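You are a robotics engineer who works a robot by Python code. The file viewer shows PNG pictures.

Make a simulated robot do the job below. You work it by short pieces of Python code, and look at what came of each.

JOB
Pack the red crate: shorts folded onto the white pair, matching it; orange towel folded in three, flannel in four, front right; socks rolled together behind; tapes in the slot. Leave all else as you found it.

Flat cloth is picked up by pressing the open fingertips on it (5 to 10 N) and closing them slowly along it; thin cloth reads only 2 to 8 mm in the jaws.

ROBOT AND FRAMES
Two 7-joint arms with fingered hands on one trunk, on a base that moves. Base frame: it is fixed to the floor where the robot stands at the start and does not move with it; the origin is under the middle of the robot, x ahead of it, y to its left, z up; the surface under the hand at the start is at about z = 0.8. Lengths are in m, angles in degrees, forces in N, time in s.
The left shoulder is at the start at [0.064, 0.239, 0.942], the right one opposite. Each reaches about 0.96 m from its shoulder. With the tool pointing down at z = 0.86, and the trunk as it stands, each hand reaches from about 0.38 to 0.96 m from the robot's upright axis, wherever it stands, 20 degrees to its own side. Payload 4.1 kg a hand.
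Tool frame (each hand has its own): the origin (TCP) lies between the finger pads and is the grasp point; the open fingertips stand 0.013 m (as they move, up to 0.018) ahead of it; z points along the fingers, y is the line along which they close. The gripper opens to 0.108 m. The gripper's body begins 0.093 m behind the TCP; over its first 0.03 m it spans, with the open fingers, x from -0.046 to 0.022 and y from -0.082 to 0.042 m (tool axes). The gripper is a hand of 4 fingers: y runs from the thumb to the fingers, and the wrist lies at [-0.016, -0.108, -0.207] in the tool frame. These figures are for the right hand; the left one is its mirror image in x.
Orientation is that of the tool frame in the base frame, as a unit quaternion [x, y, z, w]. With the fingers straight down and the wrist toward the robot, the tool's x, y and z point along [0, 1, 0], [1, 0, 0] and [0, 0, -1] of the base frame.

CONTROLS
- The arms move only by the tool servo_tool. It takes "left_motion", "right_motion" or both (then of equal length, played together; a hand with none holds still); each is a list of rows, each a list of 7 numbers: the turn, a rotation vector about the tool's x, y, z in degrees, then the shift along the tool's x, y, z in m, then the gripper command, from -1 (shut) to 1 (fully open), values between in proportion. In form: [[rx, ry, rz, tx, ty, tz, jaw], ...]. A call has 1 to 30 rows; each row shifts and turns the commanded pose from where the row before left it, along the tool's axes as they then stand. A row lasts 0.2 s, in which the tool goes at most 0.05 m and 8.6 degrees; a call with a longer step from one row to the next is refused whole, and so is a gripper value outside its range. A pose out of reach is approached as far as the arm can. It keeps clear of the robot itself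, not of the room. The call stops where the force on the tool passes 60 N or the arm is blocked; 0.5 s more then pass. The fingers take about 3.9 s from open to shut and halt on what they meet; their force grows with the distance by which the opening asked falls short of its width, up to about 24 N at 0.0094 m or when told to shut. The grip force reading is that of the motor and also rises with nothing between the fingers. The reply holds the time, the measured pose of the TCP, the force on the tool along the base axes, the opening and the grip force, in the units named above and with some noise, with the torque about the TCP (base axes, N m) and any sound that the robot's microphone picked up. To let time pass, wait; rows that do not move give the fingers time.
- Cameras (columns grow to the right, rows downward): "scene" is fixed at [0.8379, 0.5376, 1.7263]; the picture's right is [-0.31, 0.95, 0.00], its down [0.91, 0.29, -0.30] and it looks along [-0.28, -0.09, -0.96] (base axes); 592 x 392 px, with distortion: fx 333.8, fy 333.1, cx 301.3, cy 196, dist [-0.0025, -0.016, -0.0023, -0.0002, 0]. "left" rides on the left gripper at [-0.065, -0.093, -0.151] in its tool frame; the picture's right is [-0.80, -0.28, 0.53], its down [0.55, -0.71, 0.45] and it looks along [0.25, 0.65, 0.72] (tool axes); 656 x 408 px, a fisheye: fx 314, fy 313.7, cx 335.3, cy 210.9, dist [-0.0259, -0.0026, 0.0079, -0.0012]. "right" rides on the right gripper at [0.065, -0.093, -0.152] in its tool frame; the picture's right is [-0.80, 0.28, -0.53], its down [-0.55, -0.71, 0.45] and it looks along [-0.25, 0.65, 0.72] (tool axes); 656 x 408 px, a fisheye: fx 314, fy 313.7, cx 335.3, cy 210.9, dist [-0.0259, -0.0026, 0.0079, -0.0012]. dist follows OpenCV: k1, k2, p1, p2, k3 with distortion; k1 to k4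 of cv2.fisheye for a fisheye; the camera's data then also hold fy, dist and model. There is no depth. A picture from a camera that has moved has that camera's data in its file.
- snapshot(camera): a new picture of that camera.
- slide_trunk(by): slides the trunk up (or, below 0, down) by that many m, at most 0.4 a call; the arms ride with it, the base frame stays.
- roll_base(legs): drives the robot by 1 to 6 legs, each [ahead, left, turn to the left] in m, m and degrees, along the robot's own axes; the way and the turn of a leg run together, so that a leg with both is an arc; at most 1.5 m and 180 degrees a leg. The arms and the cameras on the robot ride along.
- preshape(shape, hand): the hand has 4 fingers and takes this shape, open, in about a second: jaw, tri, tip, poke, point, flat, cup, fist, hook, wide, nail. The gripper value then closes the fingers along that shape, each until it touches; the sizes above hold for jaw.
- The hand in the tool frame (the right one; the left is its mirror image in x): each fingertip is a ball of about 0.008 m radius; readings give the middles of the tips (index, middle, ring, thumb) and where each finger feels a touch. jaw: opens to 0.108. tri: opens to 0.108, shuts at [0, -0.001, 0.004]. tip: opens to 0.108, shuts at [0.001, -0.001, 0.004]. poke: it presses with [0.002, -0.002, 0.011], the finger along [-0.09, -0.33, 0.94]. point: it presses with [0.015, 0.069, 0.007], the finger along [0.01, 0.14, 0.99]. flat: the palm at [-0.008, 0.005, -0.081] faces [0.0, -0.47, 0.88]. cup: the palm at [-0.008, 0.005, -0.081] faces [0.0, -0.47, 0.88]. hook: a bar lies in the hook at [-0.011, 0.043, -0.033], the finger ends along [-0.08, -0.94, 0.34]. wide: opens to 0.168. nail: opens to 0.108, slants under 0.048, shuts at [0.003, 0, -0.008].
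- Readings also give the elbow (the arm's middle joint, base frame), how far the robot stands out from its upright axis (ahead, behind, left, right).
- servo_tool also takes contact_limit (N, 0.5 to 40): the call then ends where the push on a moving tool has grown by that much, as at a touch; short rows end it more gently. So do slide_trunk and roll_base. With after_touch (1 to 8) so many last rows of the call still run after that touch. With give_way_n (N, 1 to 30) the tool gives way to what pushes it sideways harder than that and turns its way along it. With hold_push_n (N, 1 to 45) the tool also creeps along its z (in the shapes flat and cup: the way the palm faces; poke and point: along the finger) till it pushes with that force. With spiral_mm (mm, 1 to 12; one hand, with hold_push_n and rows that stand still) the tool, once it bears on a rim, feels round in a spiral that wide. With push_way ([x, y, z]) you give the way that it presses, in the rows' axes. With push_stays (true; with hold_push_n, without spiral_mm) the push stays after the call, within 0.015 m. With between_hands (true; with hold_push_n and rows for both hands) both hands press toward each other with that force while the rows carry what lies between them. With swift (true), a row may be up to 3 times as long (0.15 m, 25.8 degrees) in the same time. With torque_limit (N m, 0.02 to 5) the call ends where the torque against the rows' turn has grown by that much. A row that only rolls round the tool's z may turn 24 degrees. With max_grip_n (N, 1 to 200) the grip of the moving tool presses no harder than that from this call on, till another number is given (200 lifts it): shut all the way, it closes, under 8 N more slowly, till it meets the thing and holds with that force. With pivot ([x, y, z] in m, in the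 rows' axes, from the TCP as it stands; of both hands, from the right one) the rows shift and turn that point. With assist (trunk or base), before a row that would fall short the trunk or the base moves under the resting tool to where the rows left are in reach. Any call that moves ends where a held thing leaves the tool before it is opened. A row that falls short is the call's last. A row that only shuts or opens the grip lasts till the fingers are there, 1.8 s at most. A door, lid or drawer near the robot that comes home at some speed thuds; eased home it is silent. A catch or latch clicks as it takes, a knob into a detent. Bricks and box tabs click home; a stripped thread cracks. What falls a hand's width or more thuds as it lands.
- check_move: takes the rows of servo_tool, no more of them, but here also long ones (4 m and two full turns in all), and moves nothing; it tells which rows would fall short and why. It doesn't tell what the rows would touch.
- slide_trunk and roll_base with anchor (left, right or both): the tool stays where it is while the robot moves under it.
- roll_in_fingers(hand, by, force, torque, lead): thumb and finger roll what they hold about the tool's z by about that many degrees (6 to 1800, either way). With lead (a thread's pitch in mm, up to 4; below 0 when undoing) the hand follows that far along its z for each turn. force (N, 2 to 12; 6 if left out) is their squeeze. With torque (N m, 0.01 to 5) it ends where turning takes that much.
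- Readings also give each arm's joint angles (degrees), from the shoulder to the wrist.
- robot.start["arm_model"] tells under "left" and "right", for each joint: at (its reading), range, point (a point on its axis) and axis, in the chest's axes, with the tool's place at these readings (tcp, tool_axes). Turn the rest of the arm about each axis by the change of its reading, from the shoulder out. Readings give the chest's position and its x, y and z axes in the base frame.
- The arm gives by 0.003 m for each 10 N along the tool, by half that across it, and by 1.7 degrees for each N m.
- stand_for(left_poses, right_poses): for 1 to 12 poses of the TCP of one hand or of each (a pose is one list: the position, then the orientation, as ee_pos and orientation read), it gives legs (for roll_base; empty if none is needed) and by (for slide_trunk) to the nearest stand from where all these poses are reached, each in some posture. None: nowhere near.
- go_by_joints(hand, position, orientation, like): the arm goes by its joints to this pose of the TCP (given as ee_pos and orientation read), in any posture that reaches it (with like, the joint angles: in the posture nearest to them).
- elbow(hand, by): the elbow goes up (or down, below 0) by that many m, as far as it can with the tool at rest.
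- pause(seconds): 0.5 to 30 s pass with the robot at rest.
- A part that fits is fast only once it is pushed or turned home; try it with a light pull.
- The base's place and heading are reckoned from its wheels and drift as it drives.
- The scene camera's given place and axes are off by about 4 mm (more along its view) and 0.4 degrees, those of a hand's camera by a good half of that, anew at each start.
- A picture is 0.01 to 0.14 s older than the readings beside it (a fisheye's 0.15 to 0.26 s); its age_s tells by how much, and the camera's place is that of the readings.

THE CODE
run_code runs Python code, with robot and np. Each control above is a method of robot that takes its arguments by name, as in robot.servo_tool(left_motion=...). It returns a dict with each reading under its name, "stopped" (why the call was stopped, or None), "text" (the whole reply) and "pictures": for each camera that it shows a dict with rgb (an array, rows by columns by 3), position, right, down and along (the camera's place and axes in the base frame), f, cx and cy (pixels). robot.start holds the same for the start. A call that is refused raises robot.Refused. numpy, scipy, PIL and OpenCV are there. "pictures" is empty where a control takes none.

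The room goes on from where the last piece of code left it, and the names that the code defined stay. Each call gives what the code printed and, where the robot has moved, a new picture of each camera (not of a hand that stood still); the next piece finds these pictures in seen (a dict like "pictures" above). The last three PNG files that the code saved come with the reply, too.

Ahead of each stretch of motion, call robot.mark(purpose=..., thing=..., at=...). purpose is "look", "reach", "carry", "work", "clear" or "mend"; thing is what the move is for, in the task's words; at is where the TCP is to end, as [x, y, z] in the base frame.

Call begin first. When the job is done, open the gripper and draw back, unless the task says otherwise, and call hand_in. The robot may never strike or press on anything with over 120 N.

Request:
begin()

```text
The code runs in /workdir/runs/start0.
t: 0.0
left_ee_pos: [0.399, 0.544, 0.937]
left_orientation: [0.707, 0.707, -0.001, -0.001]
left_force: [0.0, 0.0, 0.0]
left_ft_torque: [0.0, 0.0, 0.0]
left_opening: 0.1074
left_finger_force: 0.0
left_shape: jaw
left_fingertips: [[-0.0088, 0.0613, 0.0036], [0.0094, 0.0618, 0.0043], [0.0281, 0.0624, 0.0001], [0.0066, -0.0607, 0.002]]
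left_joint angles: [-16.3, 81.9, 58.6, 127.0, 92.3, -95.9, 27.1]
left_elbow: [0.041, 0.622, 0.916]
right_ee_pos: [0.554, 0.097, 1.011]
right_orientation: [0.707, 0.707, 0.0, -0.001]
right_force: [0.0, 0.0, 0.0]
right_ft_torque: [0.0, 0.0, 0.0]
right_opening: 0.1078
right_finger_force: 0.2
right_shape: jaw
right_fingertips: [[0.0088, 0.0603, 0.0043], [-0.0102, 0.0619, 0.0035], [-0.0288, 0.0622, -0.0005], [-0.0067, -0.061, 0.001]]
right_joint angles: [114.1, 31.7, -62.6, 83.8, -101.0, 99.0, -105.1]
right_elbow: [0.429, -0.247, 1.151]
trunk travel left (down, up): [-0.448, 0.492]
robot x, y, heading: [0.0009, 0.0, 0.0]
stands out: [0.64, 0.29, 0.69, 0.32]
chest position: [0.0028, 0.0022, 0.9411]
chest axes: [[1.0, 0.0, -0.0029], [0.0, 1.0, -0.0024], [0.0029, 0.0024, 1.0]]
at 0 s; pictures: scene, right, left
```

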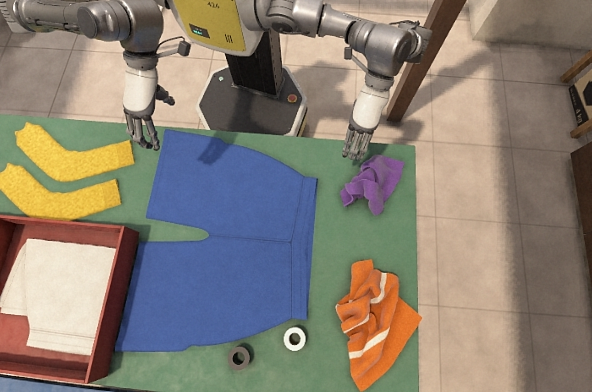

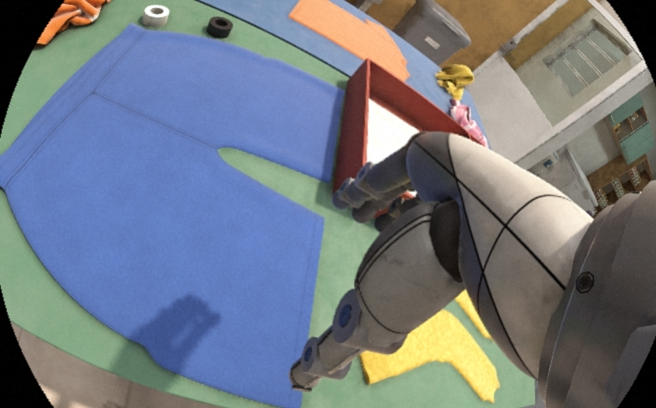

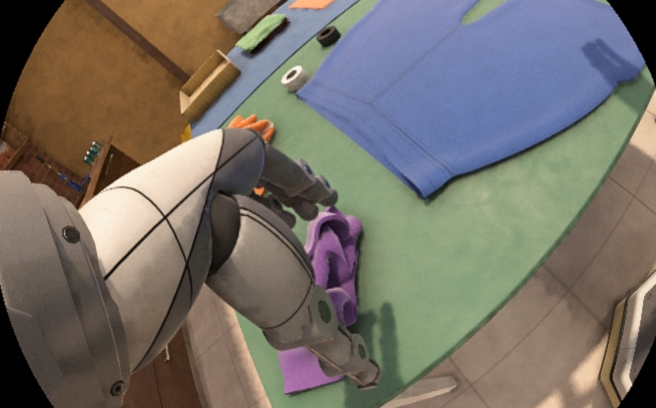

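```python
import numpy as np, cv2, os, json
from PIL import Image
from scipy.spatial.transform import Rotation as R
print(robot.start.keys())
for k,v in robot.start['pictures'].items():
    print(k,{a:(b if a!='rgb' else b.shape) for a,b in v.items()})
print(robot.start['arm_model'])
p=robot.start['pictures']['scene']
def up(rgb,s=3,name='a.png',box=None):
    im=Image.fromarray(np.asarray(rgb).astype(np.uint8))
    if box: im=im.crop(box)
    im=im.resize((int(im.width*s),int(im.height*s)),Image.BICUBIC); im.save(name)
up(p['rgb'],3,'scene.png')
print(os.getcwd())
```

```text
dict_keys(['stopped', 'text', 't', 'left_ee_pos', 'left_orientation', 'left_force', 'left_ft_torque', 'left_opening', 'left_finger_force', 'left_shape', 'left_fingertips', 'left_joint angles', 'left_elbow', 'right_ee_pos', 'right_orientation', 'right_force', 'right_ft_torque', 'right_opening', 'right_finger_force', 'right_shape', 'right_fingertips', 'right_joint angles', 'right_elbow', 'trunk travel left (down, up)', 'robot x, y, heading', 'stands out', 'chest position', 'chest axes', 'pictures', 'arm_model'])
scene {'position': array([0.8379, 0.5376, 1.7263]), 'right': array([-0.3068,  0.9518,  0.    ]), 'down': array([ 0.9091,  0.293 , -0.2963]), 'along': array([-0.282 , -0.0909, -0.9551]), 'f': 333.8, 'cx': 301.3, 'cy': 196.0, 'fy': 333.1, 'dist': array([-0.0025, -0.016 , -0.0023, -0.0002,  0.    ]), 'model': 'radial', 'age_s': 0.094, 'rgb': (392, 592, 3)}
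right {'position': array([0.4593, 0.1626, 1.1628]), 'right': array([ 0.2844, -0.7979,  0.5316]), 'down': array([-0.7053, -0.5497, -0.4476]), 'along': array([ 0.6493, -0.2476, -0.7192]), 'f': 314.0, 'cx': 335.3, 'cy': 210.9, 'fy': 313.7, 'dist': array([-0.0259, -0.0026,  0.0079, -0.0012]), 'model': 'fisheye', 'age_s': 0.173, 'rgb': (408, 656, 3)}
left {'position': array([0.3048, 0.4793, 1.0893]), 'right': array([-0.2815, -0.7984, -0.5322]), 'down': array([-0.7067,  0.5477, -0.4479]), 'along': array([ 0.6491,  0.25  , -0.7184]), 'f': 314.0, 'cx': 335.3, 'cy': 210.9, 'fy': 313.7, 'dist': array([-0.0259, -0.0026,  0.0079, -0.0012]), 'model': 'fisheye', 'age_s': 0.247, 'rgb': (408, 656, 3)}
{'left': {'at': [-16.31, 81.91, 58.59, 126.99, 92.34, -95.86, 27.13], 'range': [[-66.0, 170.0], [-23.0, 147.0], [-147.0, 147.0], [2.0, 144.0], [-164.0, 164.0], [-115.0, 115.0], [-172.0, 172.0]], 'point': [[0.0672, 0.1634, 0.0009], [0.0611, 0.2368, 0.0019], [0.0474, 0.3499, -0.0122], [0.0379, 0.6194, -0.0236], [0.1164, 0.5993, 0.0512], [0.2843, 0.5548, 0.2076], [0.3176, 0.555, 0.1638]], 'axis': [[0.0009, -0.9546, -0.2978], [0.9605, 0.0836, -0.2652], [0.1196, -0.9853, 0.1224], [0.689, -0.0064, -0.7248], [-0.6429, 0.4563, -0.6152], [-0.3625, -0.8888, -0.2804], [-0.6056, -0.004, 0.7958]], 'slides': [False, False, False, False, False, False, False], 'tcp': [0.3935, 0.5396, 0.001], 'tool_axes': [[-0.0004, 1.0, 0.0048], [1.0, 0.0003, 0.0047], [0.0047, 0.0048, -1.0]]}, 'right': {'at': [114.12, 31.74, -62.56, 83.78, -101.04, 98.99, -105.06], 'range': [[-66.0, 170.0], [-23.0, 147.0], [-147.0, 147.0], [2.0, 144.0], [-164.0, 164.0], [-115.0, 115.0], [-172.0, 172.0]], 'point': [[0.0672, -0.1679, 0.0001], [0.087, -0.2325, 0.0293], [0.1883, -0.2467, 0.0815], [0.4252, -0.2494, 0.2107], [0.4644, -0.156, 0.2543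], [0.439, 0.0749, 0.2803], [0.4723, 0.0751, 0.2365]], 'axis': [[-0.0009, -0.956, 0.2933], [0.4112, -0.2677, -0.8714], [0.8821, -0.1242, 0.4544], [-0.4708, -0.2027, 0.8586], [0.11, 0.9522, 0.2851], [-0.769, 0.2633, -0.5826], [0.6048, 0.0045, -0.7963]], 'slides': [False, False, False, False, False, False, False], 'tcp': [0.548, 0.0922, 0.0739], 'tool_axes': [[0.0002, 1.0, 0.0057], [1.0, -0.0002, 0.0038], [0.0038, 0.0057, -1.0]]}}
/workdir/runs/start0
at 0 s; pictures: scene.png
```

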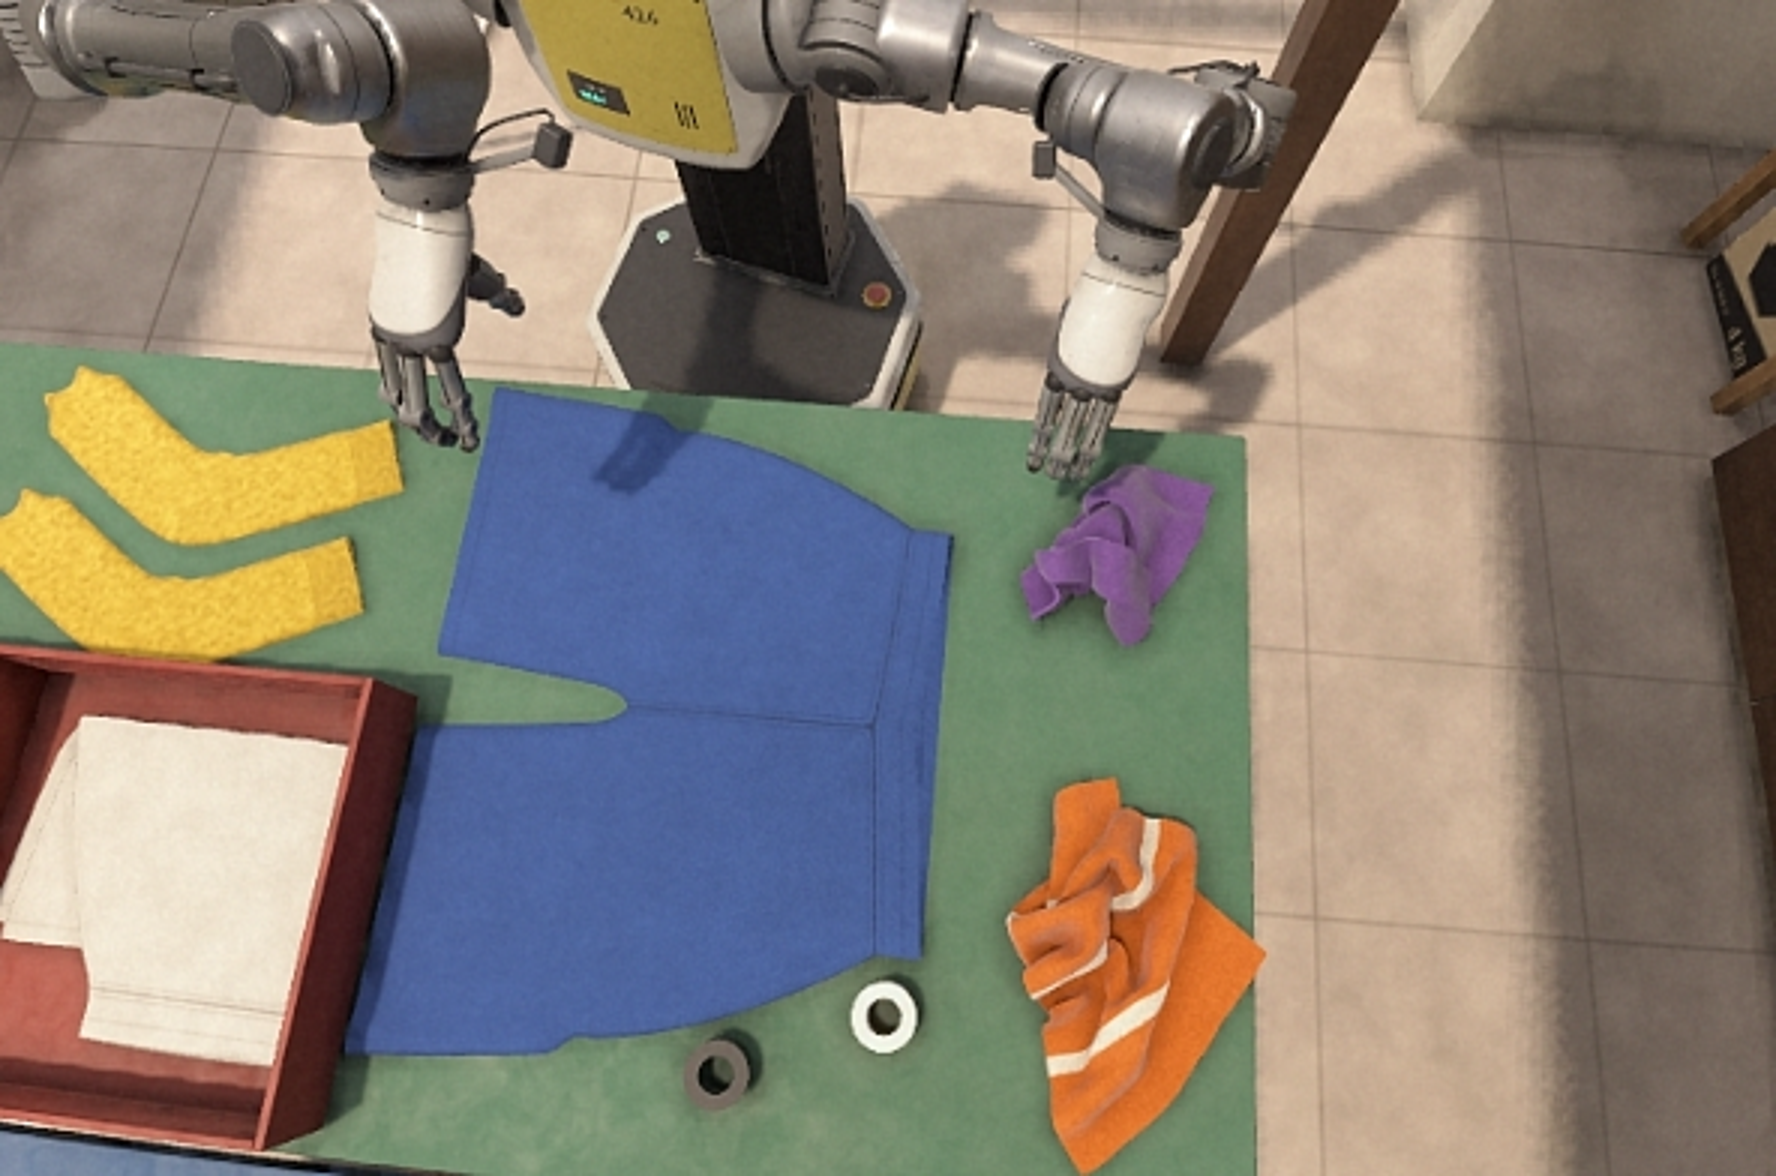

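```python
def proj(cam,P):
    P=np.asarray(P,float); sh=P.shape[:-1]; P=P.reshape(-1,3)
    d=P-np.asarray(cam['position'])
    X=d@np.asarray(cam['right']);Y=d@np.asarray(cam['down']);Z=d@np.asarray(cam['along'])
    k=cam['dist']
    if cam['model']=='fisheye':
        r=np.hypot(X,Y); th=np.arctan2(r,Z)
        td=th*(1+k[0]*th**2+k[1]*th**4+k[2]*th**6+k[3]*th**8)
        s=td/np.maximum(r,1e-9); x=X*s;y=Y*s
        bad=th>1.35
    else:
        x=X/Z;y=Y/Z;r2=x*x+y*y
        f=1+k[0]*r2+k[1]*r2**2+k[4]*r2**3
        x,y=x*f+2*k[2]*x*y+k[3]*(r2+2*x*x), y*f+k[2]*(r2+2*y*y)+2*k[3]*x*y
        bad=(Z<=0)|(r2>2.5)
    uv=np.stack([cam['f']*x+cam['cx'],cam['fy']*y+cam['cy']],-1)
    uv[bad]=-1000
    return uv.reshape(sh+(2,))
def ray(cam,uv):
    uv=np.asarray(uv,float).reshape(-1,1,2)
    K=np.array([[cam['f'],0,cam['cx']],[0,cam['fy'],cam['cy']],[0,0,1]])
    if cam['model']=='fisheye':
        x=(uv[:,0,0]-cam['cx'])/cam['f'];y=(uv[:,0,1]-cam['cy'])/cam['fy'];td=np.hypot(x,y);th=td.copy();k=cam['dist']
        for _ in range(20): th=td/(1+k[0]*th**2+k[1]*th**4+k[2]*th**6+k[3]*th**8)
        s=np.sin(th)/np.maximum(td,1e-9); v=np.stack([x*s,y*s,np.cos(th)],-1)
    else:
        n=cv2.undistortPoints(uv,K,np.asarray(cam['dist']))[:,0]; v=np.c_[n,np.ones(len(n))]
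    d=v@np.array([cam['right'],cam['down'],cam['along']])
    return d/np.linalg.norm(d,axis=1,keepdims=True)
def onz(cam,uv,z=0.8):
    d=ray(cam,uv); c=np.asarray(cam['position']); t=(z-c[2])/d[:,2]
    return c+d*t[:,None]
def tri(obs):
    A=np.zeros((3,3));b=np.zeros(3)
    for cam,uv in obs:
        d=ray(cam,uv)[0];M=np.eye(3)-np.outer(d,d);A+=M;b+=M@np.asarray(cam['position'])
    P=np.linalg.solve(A,b)
    return P,[np.round(proj(c,P)-np.array(uv),1) for c,uv in obs]
from PIL import ImageDraw
def top(cam,name='top.png',xr=(0.2,1.3),yr=(-0.6,0.9),z=0.8,ppm=1000,grid=0.1,pts=None,save=True):
    # image: up = +x, left = +y
    xs=np.arange(xr[1],xr[0],-1/ppm);ys=np.arange(yr[1],yr[0],-1/ppm)
    X,Y=np.meshgrid(xs,ys,indexing='ij')
    uv=proj(cam,np.stack([X,Y,np.full_like(X,z)],-1)).astype(np.float32)
    im=cv2.remap(np.asarray(cam['rgb']).astype(np.uint8),uv[...,0],uv[...,1],cv2.INTER_CUBIC)
    if not save: return im
    I=Image.fromarray(im);D=ImageDraw.Draw(I,'RGBA')
    for x in np.arange(np.ceil(xr[0]/grid)*grid,xr[1],grid):
        r=(xr[1]-x)*ppm;D.line([(0,r),(I.width,r)],fill=(255,255,255,70));D.text((2,r),f'{x:.2f}',fill=(255,255,0,255))
    for y in np.arange(np.ceil(yr[0]/grid)*grid,yr[1],grid):
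        c=(yr[1]-y)*ppm;D.line([(c,0),(c,I.height)],fill=(255,255,255,70));D.text((c+2,2),f'{y:.2f}',fill=(255,255,0,255))
    if pts is not None:
        for q in pts:
            c=(yr[1]-q[1])*ppm;r=(xr[1]-q[0])*ppm;D.ellipse([c-3,r-3,c+3,r+3],outline=(255,0,255,255))
    I.save(name)
S0=robot.start['pictures']
top(S0['scene'],'t1.png');top(S0['right'],'t2.png');top(S0['left'],'t3.png')
```

```text
at 0 s; pictures: t1.png, t2.png, t3.png
```

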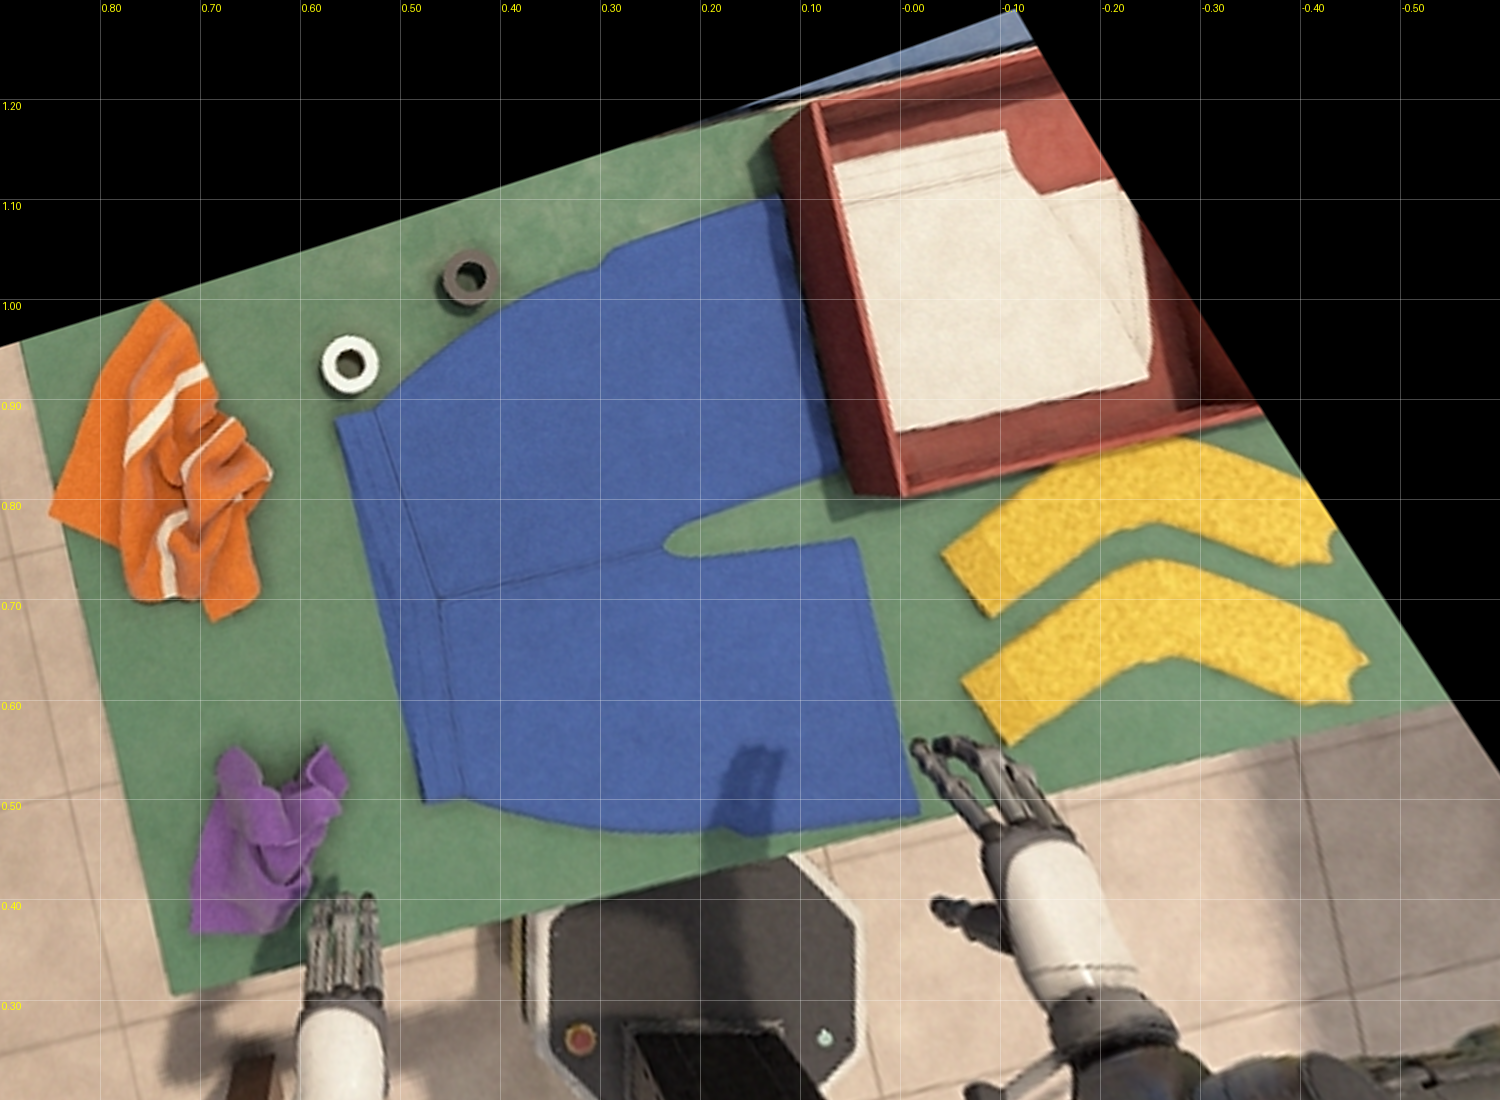

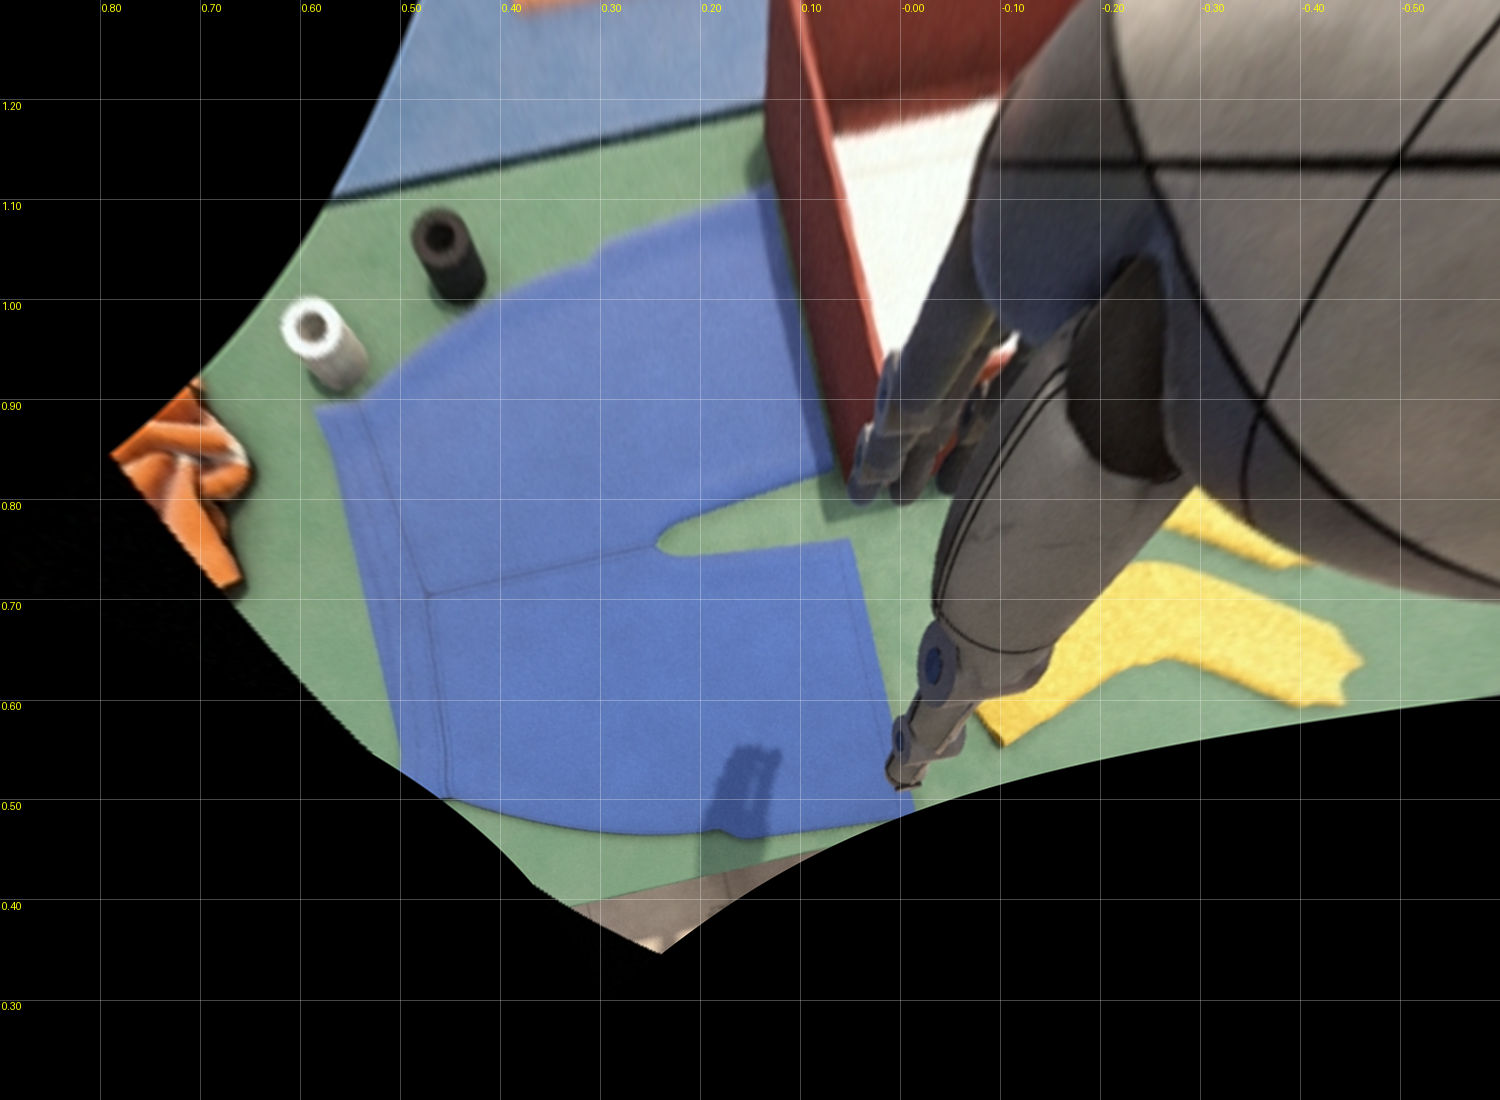

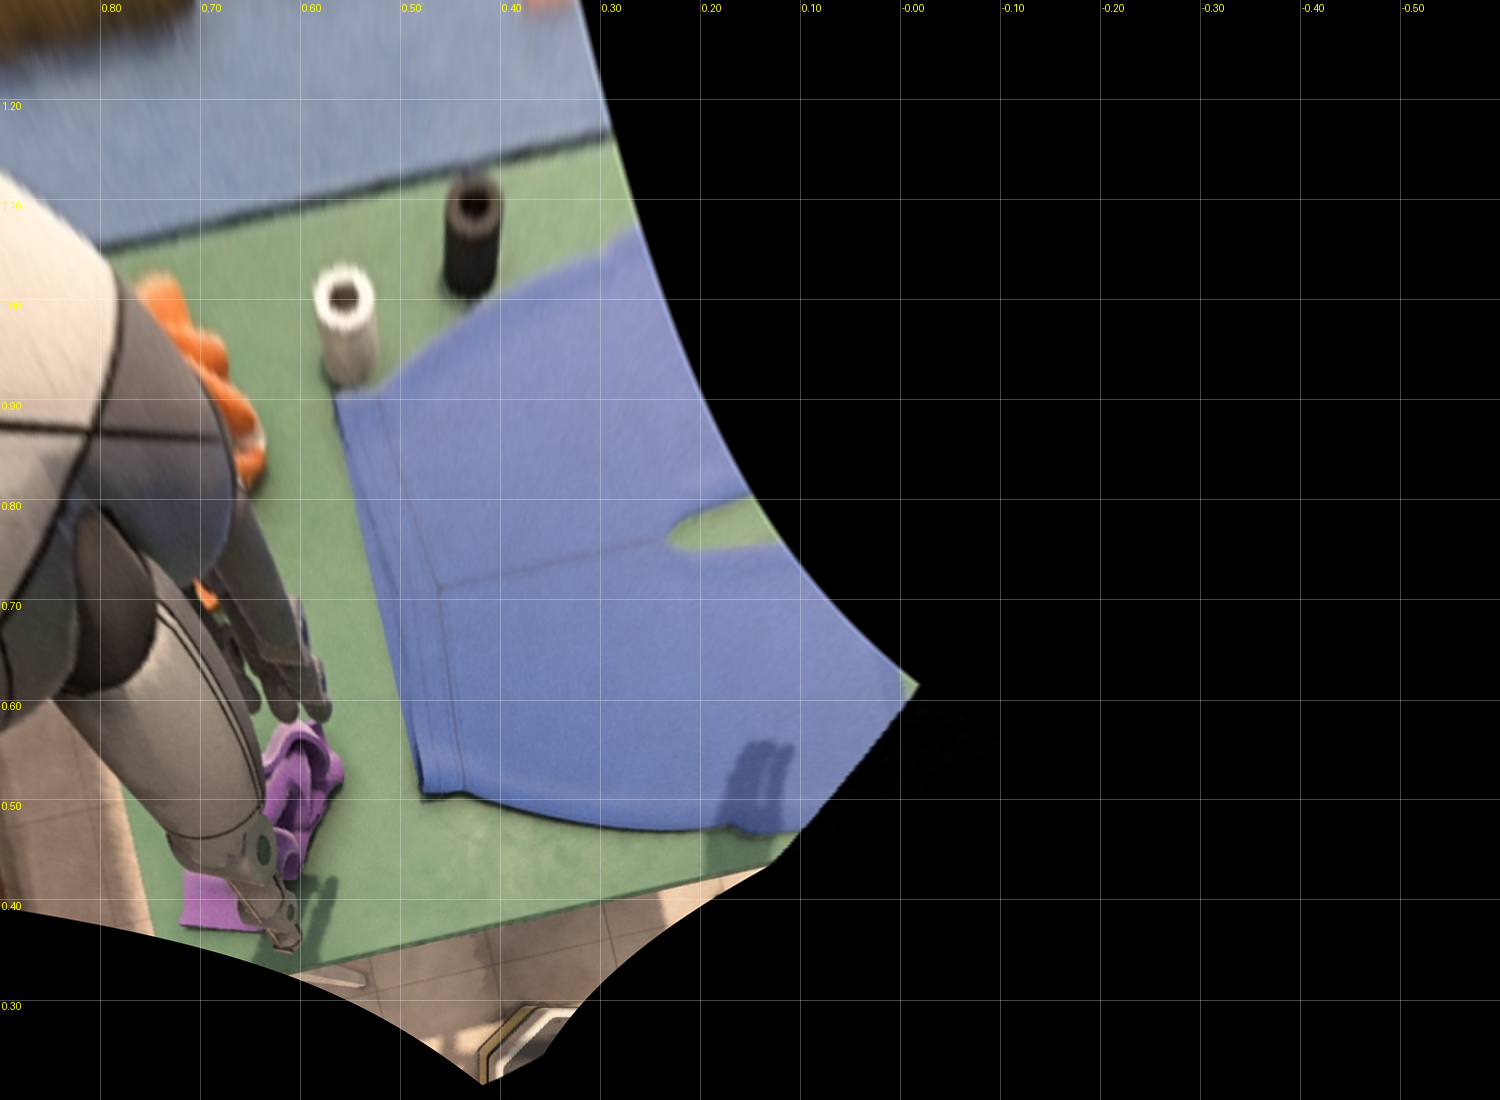

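```python
def snap(c,n=1):
    cams=[robot.snapshot(camera=c) for _ in range(n)]
    cams=[q['pictures'][c] if 'pictures' in q else q for q in cams]
    cam=dict(cams[-1]); cam['rgb']=np.mean([q['rgb'].astype(float) for q in cams],0).astype(np.uint8)
    return cam
sc0=snap('scene',6); r0=snap('right',4); l0=snap('left',4)
TH=np.radians(13.0)
U=np.array([np.cos(TH),np.sin(TH),0]);V=np.array([-np.sin(TH),np.cos(TH),0]);Zv=np.array([0,0,1.])
def W(u,v,z=0.8): return U*u+V*v+Zv*z
def T(P):
    P=np.asarray(P,float); return np.stack([P@U,P@V,P[...,2]],-1)
def ttop(cam,name='top.png',ur=(0.35,1.3),vr=(-0.9,0.75),z=0.8,ppm=1000,grid=0.1,pts=None,save=True,gain=1):
    us=np.arange(ur[1],ur[0],-1/ppm);vs=np.arange(vr[1],vr[0],-1/ppm)
    A,B=np.meshgrid(us,vs,indexing='ij')
    P=A[...,None]*U+B[...,None]*V+Zv*z
    uv=proj(cam,P).astype(np.float32)
    im=cv2.remap(np.asarray(cam['rgb']).astype(np.uint8),uv[...,0],uv[...,1],cv2.INTER_CUBIC)
    if gain!=1: im=np.clip(255*(im/255.)**(1/gain),0,255).astype(np.uint8)
    if not save: return im
    I=Image.fromarray(im);D=ImageDraw.Draw(I,'RGBA')
    for x in np.arange(np.ceil(ur[0]/grid)*grid,ur[1],grid):
        r=(ur[1]-x)*ppm;D.line([(0,r),(I.width,r)],fill=(255,255,255,60));D.text((2,r),f'{x:.2f}',fill=(255,255,0,255))
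    for y in np.arange(np.ceil(vr[0]/grid)*grid,vr[1],grid):
        c=(vr[1]-y)*ppm;D.line([(c,0),(c,I.height)],fill=(255,255,255,60));D.text((c+2,2),f'{y:.2f}',fill=(255,255,0,255))
    if pts is not None:
        for q in pts:
            c=(vr[1]-q[1])*ppm;r=(ur[1]-q[0])*ppm;D.ellipse([c-4,r-4,c+4,r+4],outline=(255,0,255,255),width=2)
    I.save(name)
ttop(sc0,'t1.png')
up(r0['rgb'],5,'r.png',box=(300,0,600,260))
up(sc0['rgb'],7,'s.png',box=(0,200,160,392))
```

```text
at 0 s; pictures: t1.png, r.png, s.png
```

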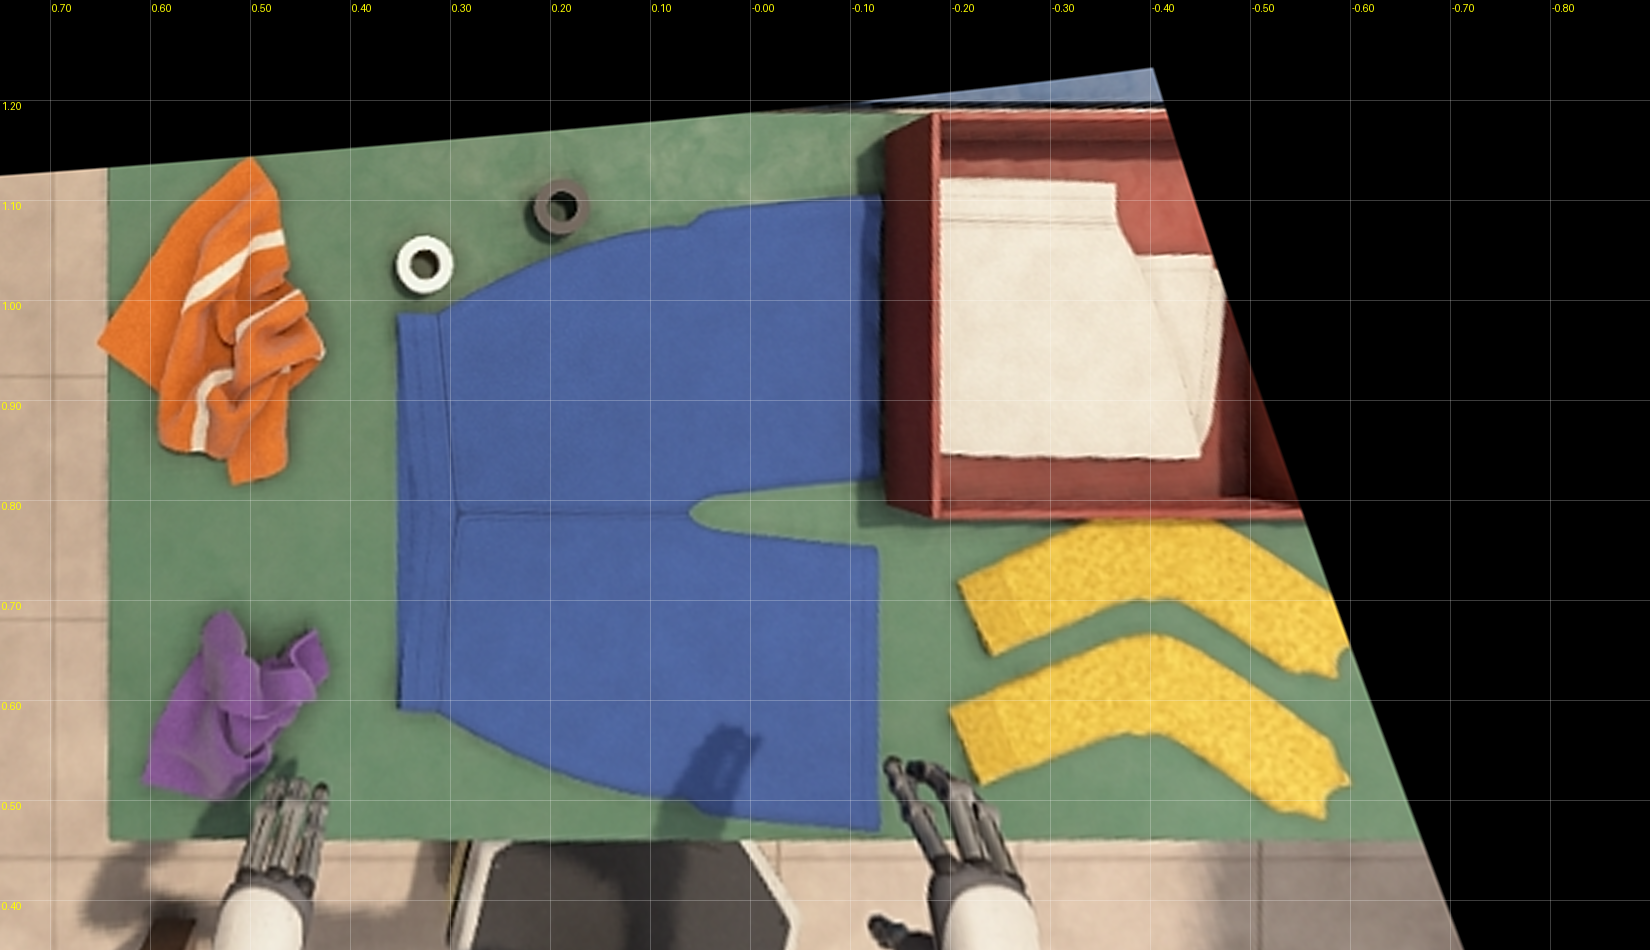

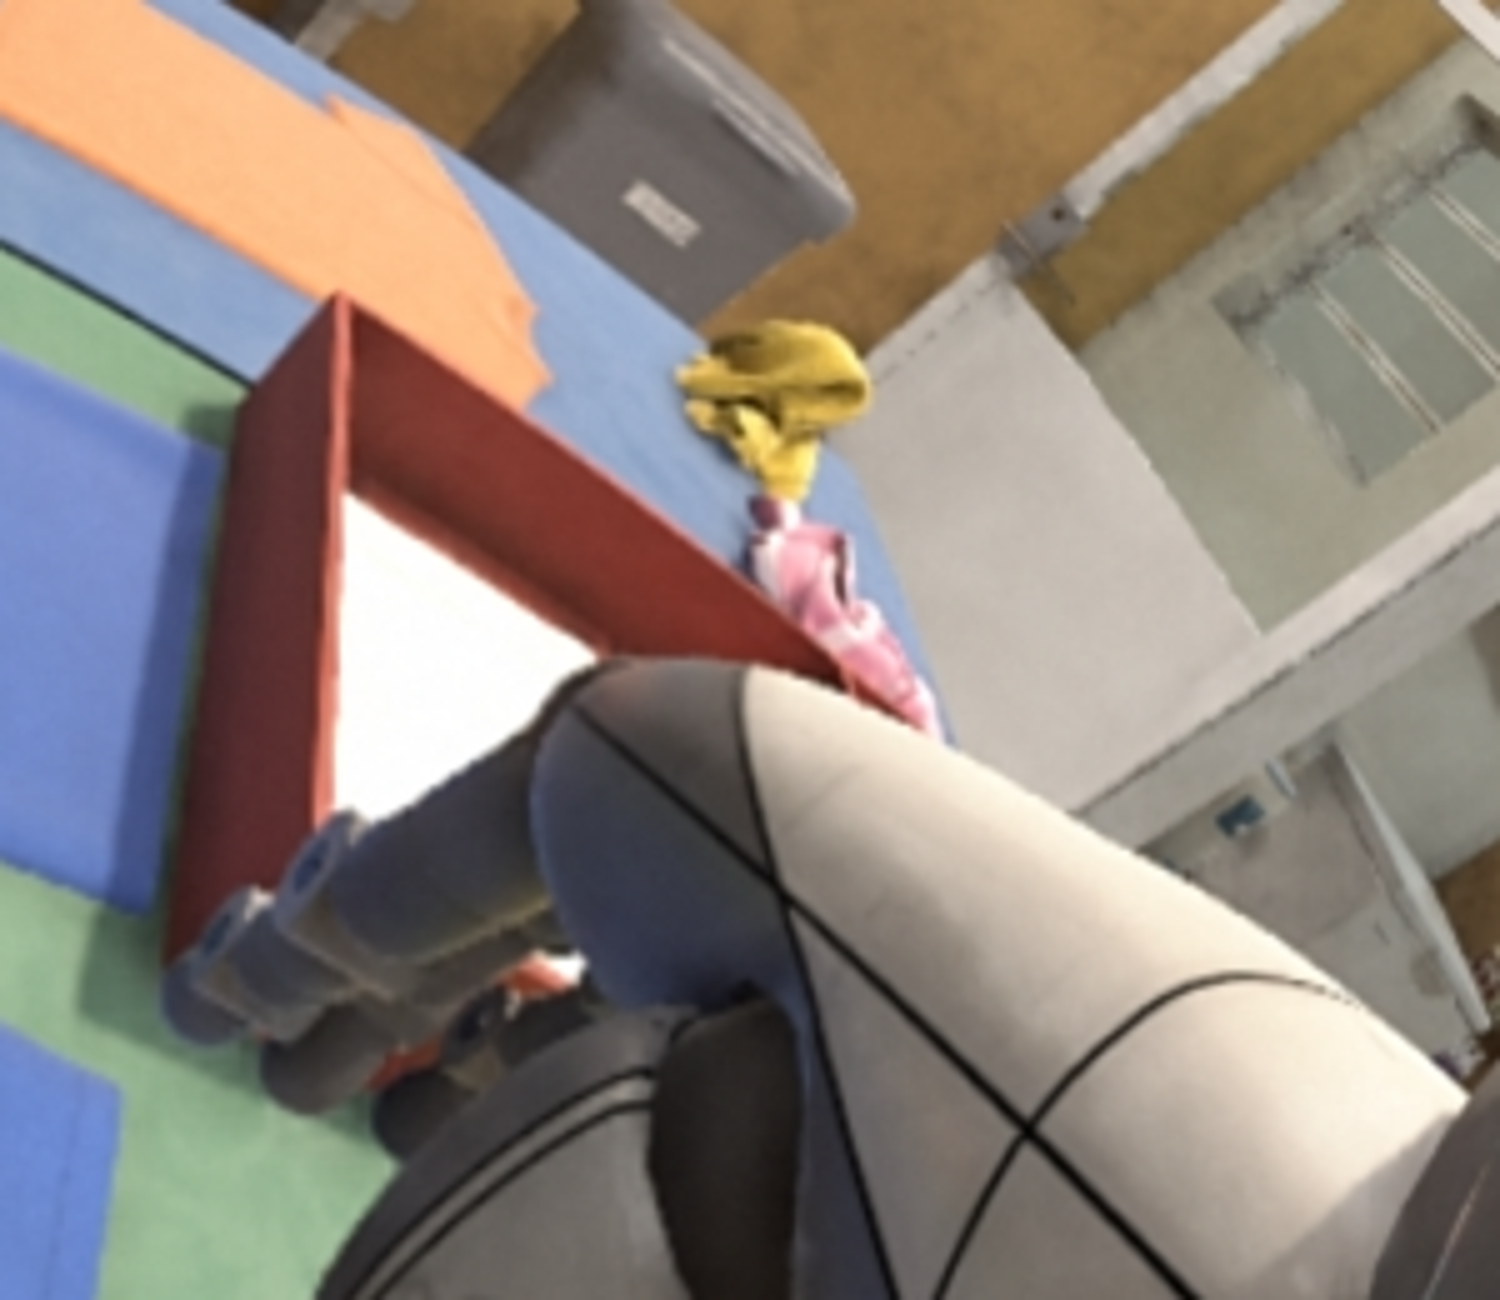

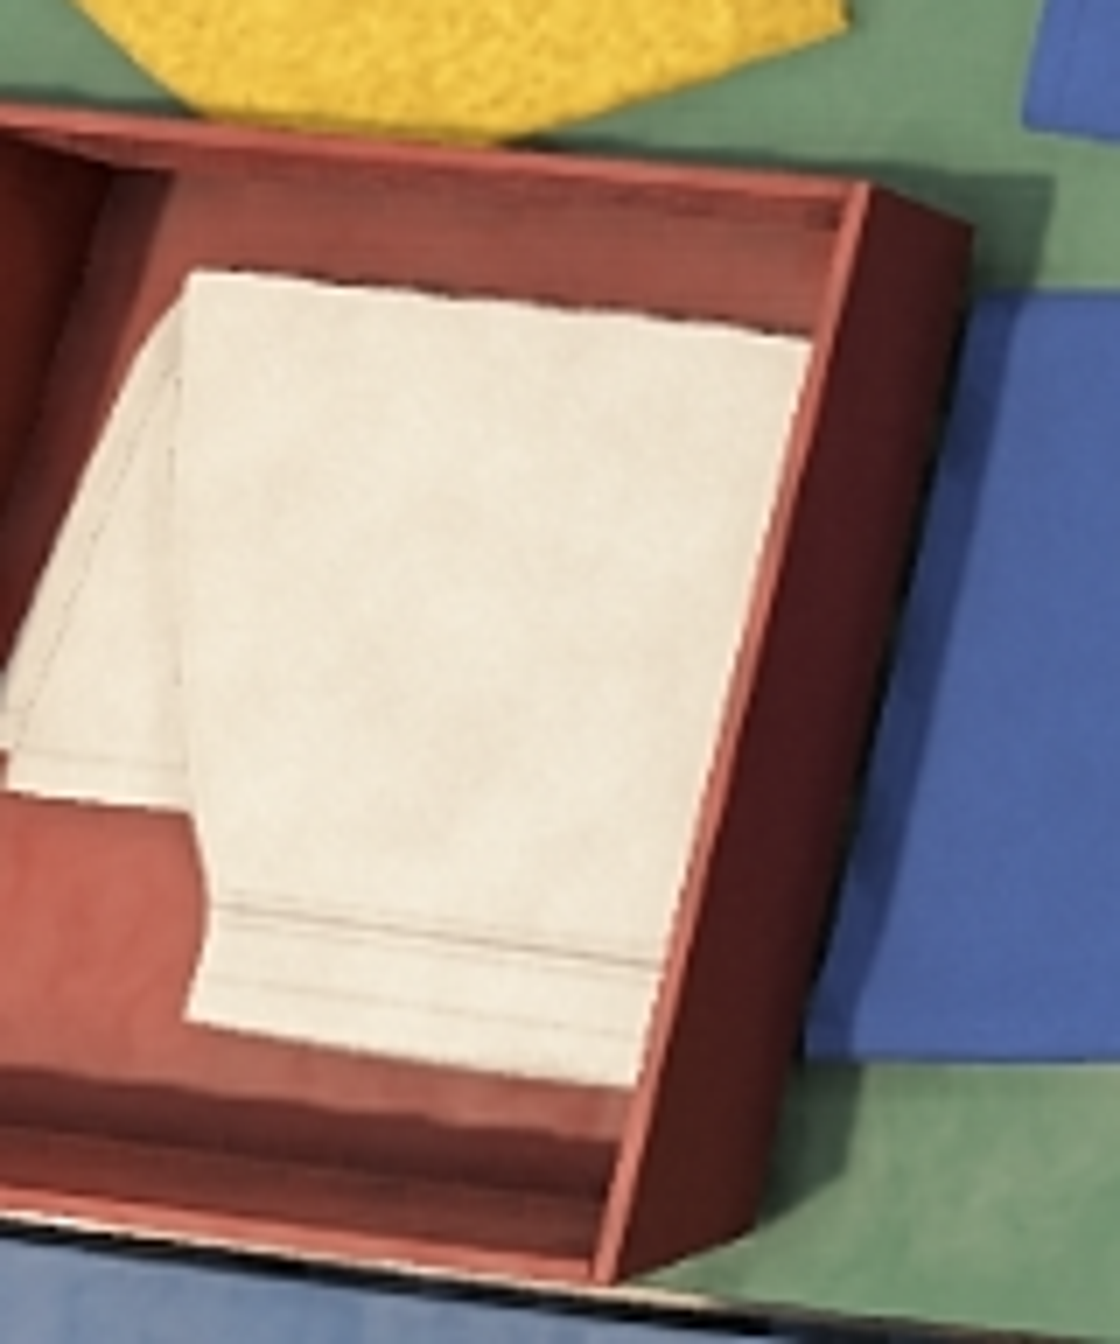

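```python
import time
AM=robot.start['arm_model']
def rot(ax,a):
    K=np.array([[0,-ax[2],ax[1]],[ax[2],0,-ax[0]],[-ax[1],ax[0],0]]);return np.eye(3)+np.sin(a)*K+(1-np.cos(a))*K@K
MOD={}
for h in AM:
    m=AM[h];ax=np.array(m['axis']);ax/=np.linalg.norm(ax,axis=1,keepdims=True)
    MOD[h]=dict(at=np.array(m['at']),rng=np.array(m['range']),pt=np.array(m['point']),ax=ax,tcp=np.array(m['tcp']),R=R.from_matrix(np.array(m['tool_axes']).T).as_matrix())
def fk(h,q):
    m=MOD[h];Rm=np.eye(3);t=np.zeros(3);pts=[];axs=[]
    for i in range(7):
        p=Rm@m['pt'][i]+t;a=Rm@m['ax'][i];pts.append(p);axs.append(a)
        Ri=rot(a,np.radians(q[i]-m['at'][i]));Rm=Ri@Rm;t=Ri@(t-p)+p
    return Rm@m['tcp']+t,Rm@m['R'],np.array(pts),np.array(axs)
def ik(h,p,Rt,q0,it=80,center=0.05):
    m=MOD[h];q=np.array(q0,float);lo=m['rng'][:,0]+2;hi=m['rng'][:,1]-2;mid=(lo+hi)/2;hw=(hi-lo)/2
    for k in range(it):
        P,Rm,pts,axs=fk(h,q)
        e=np.r_[p-P,0.3*R.from_matrix(Rt@Rm.T).as_rotvec()]
        J=np.vstack([np.cross(axs,P-pts).T,0.3*axs.T])
        x=(q-mid)/hw;w=np.where(np.abs(x)>0.97,0.1,1.0)
        Jw=J*w;Ji=(Jw.T@np.linalg.inv(Jw@Jw.T+1e-4*np.eye(6)))*w[:,None]
        dq=Ji@e
        if k<it-15: dq+=(np.eye(7)-Ji@J)@(-center*4*x**5)
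        n=np.abs(dq).max()
        if n>0.3:dq*=0.3/n
        q=np.clip(q+np.degrees(dq),lo,hi)
    P,Rm,pts,axs=fk(h,q)
    err=np.linalg.norm(p-P)+0.3*np.linalg.norm(R.from_matrix(Rt@Rm.T).as_rotvec())
    return q,err,np.minimum(q-lo,hi-q).min()+2,pts
R0=np.array([[0,1,0],[1,0,0],[0,0,-1.]]).T
def Rz(d): return R.from_euler('z',d,degrees=True).as_matrix()
def Ry(d): return R.from_euler('y',d,degrees=True).as_matrix()
def Rx(d): return R.from_euler('x',d,degrees=True).as_matrix()
for dz in (0,0.2,0.35):
  print('trunk',dz)
  for yaw in (0,):
    for x in (0.25,0.3,0.35,0.4,0.6,0.8,0.85,0.9,0.93):
        out=[]
        for y in (0.0,0.1,0.2,0.3,0.45):
            q,e,mg,pts=ik('left',np.array([x,y,0.81-0.941-dz]),Rz(yaw)@R0,[20,50,30,100,50,-70,20])
            out.append(f'{mg:4.0f}' if e<0.003 else '   -')
        print(x,out)
print(robot.start['left_joint angles'], robot.start['right_joint angles'])
for h in ('left','right'):
    print(h,np.round(fk(h,MOD[h]['at'])[2],3))
```

```text
trunk 0
0.25 ['   -', '   -', '   -', '   -', '   -']
0.3 ['   -', '   -', '   -', '   -', '   -']
0.35 ['   -', '   -', '   -', '   -', '   -']
0.4 ['   -', '   -', '   -', '   -', '   -']
0.6 ['  22', '  15', '  12', '  14', '  25']
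0.8 ['  37', '  38', '  40', '  42', '  44']
0.85 ['  39', '  38', '  40', '  41', '  43']
0.9 ['   -', '  36', '  43', '  40', '   -']
0.93 ['   -', '   -', '   -', '   -', '   -']
trunk 0.2
0.25 ['   6', '   -', '   -', '   -', '   -']
0.3 ['   8', '   -', '   -', '   -', '   -']
0.35 ['   7', '   -', '   -', '   -', '   4']
0.4 ['   9', '   5', '   -', '   -', '   5']
0.6 ['  20', '  25', '  22', '  23', '  32']
0.8 ['  37', '  42', '  44', '  47', '  52']
0.85 ['  31', '  40', '  47', '  52', '  40']
0.9 ['   -', '  22', '  30', '  27', '   -']
0.93 ['   -', '   -', '   -', '   -', '   -']
trunk 0.35
0.25 ['  22', '  12', '   6', '   7', '   9']
0.3 ['  24', '  14', '   8', '   8', '  12']
0.35 ['  26', '  17', '  11', '  10', '  16']
0.4 ['  26', '  21', '  15', '  14', '  21']
0.6 ['  34', '  38', '  41', '  40', '  48']
0.8 ['  27', '  35', '  40', '  45', '  38']
0.85 ['   -', '  23', '  30', '  27', '   -']
0.9 ['   -', '   -', '   -', '   -', '   -']
0.93 ['   -', '   -', '   -', '   -', '   -']
[-16.3, 81.9, 58.6, 127.0, 92.3, -95.9, 27.1] [114.1, 31.7, -62.6, 83.8, -101.0, 99.0, -105.1]
left [[ 0.067  0.163  0.001]
 [ 0.061  0.237  0.002]
 [ 0.047  0.35  -0.012]
 [ 0.038  0.619 -0.024]
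 [ 0.116  0.599  0.051]
 [ 0.284  0.555  0.208]
 [ 0.318  0.555  0.164]]
right [[ 0.067 -0.168  0.   ]
 [ 0.087 -0.232  0.029]
 [ 0.188 -0.247  0.082]
 [ 0.425 -0.249  0.211]
 [ 0.464 -0.156  0.254]
 [ 0.439  0.075  0.28 ]
 [ 0.472  0.075  0.236]]
at 0 s; pictures: none, as the robot has not moved
```

```python
print('post foot',T(onz(sc0,[[388,120],[401,121]],0.0)))
print('base deck/column', onz(sc0,[[232,85],[278,98],[283,78]],0.3), onz(sc0,[[232,85],[278,98]],0.25))
# crate far-left top corner, seen by scene and right cameras
print(T(tri([(sc0,(87.0,383.0)),(r0,(368.0,58.8))])[0]),tri([(sc0,(87.0,383.0)),(r0,(368.0,58.8))])[1])
# white tape top centre
for nm,a,b,c in [('white tape',(294.5,338.5),(155.5,9.5),(292.5,74.5)),('black tape',(238.7,357.3),(220.5,22.5),(327.5,33))]:
    P,e=tri([(sc0,a),(r0,b),(l0,c)]);print(nm,T(P),e)
ttop(sc0,'t1.png',ur=(0.42,1.2),vr=(-0.2,0.7),ppm=1600,grid=0.05,gain=1.2)
up(l0['rgb'],5,'l.png',box=(220,100,500,408))
up(sc0['rgb'],6,'s.png',box=(320,140,440,392))
```

```text
post foot [[-1.01286420e-01  7.53759718e-01 -2.22044605e-16]
 [-1.01101471e-01  8.29283048e-01  0.00000000e+00]]
base deck/column [[-0.02920622 -0.10474782  0.3       ]
 [-0.02899653  0.13783425  0.3       ]
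 [-0.14609795  0.12397037  0.3       ]] [[-0.05960327 -0.1272658   0.25      ]
 [-0.05938623  0.12382017  0.25      ]]
[ 1.16457099 -0.1340726   0.8832189 ] [array([0.3, 0. ]), array([0.3, 0.1])]
white tape [1.03019625 0.32733712 0.82996454] [array([ 0.4, -1.1]), array([1.8, 1.5]), array([-2.4,  0.3])]
black tape [1.08567804 0.19364588 0.82714737] [array([ 0.1, -1. ]), array([1.4, 1.5]), array([-2.3,  0.3])]
at 0 s; pictures: t1.png, l.png, s.png
```

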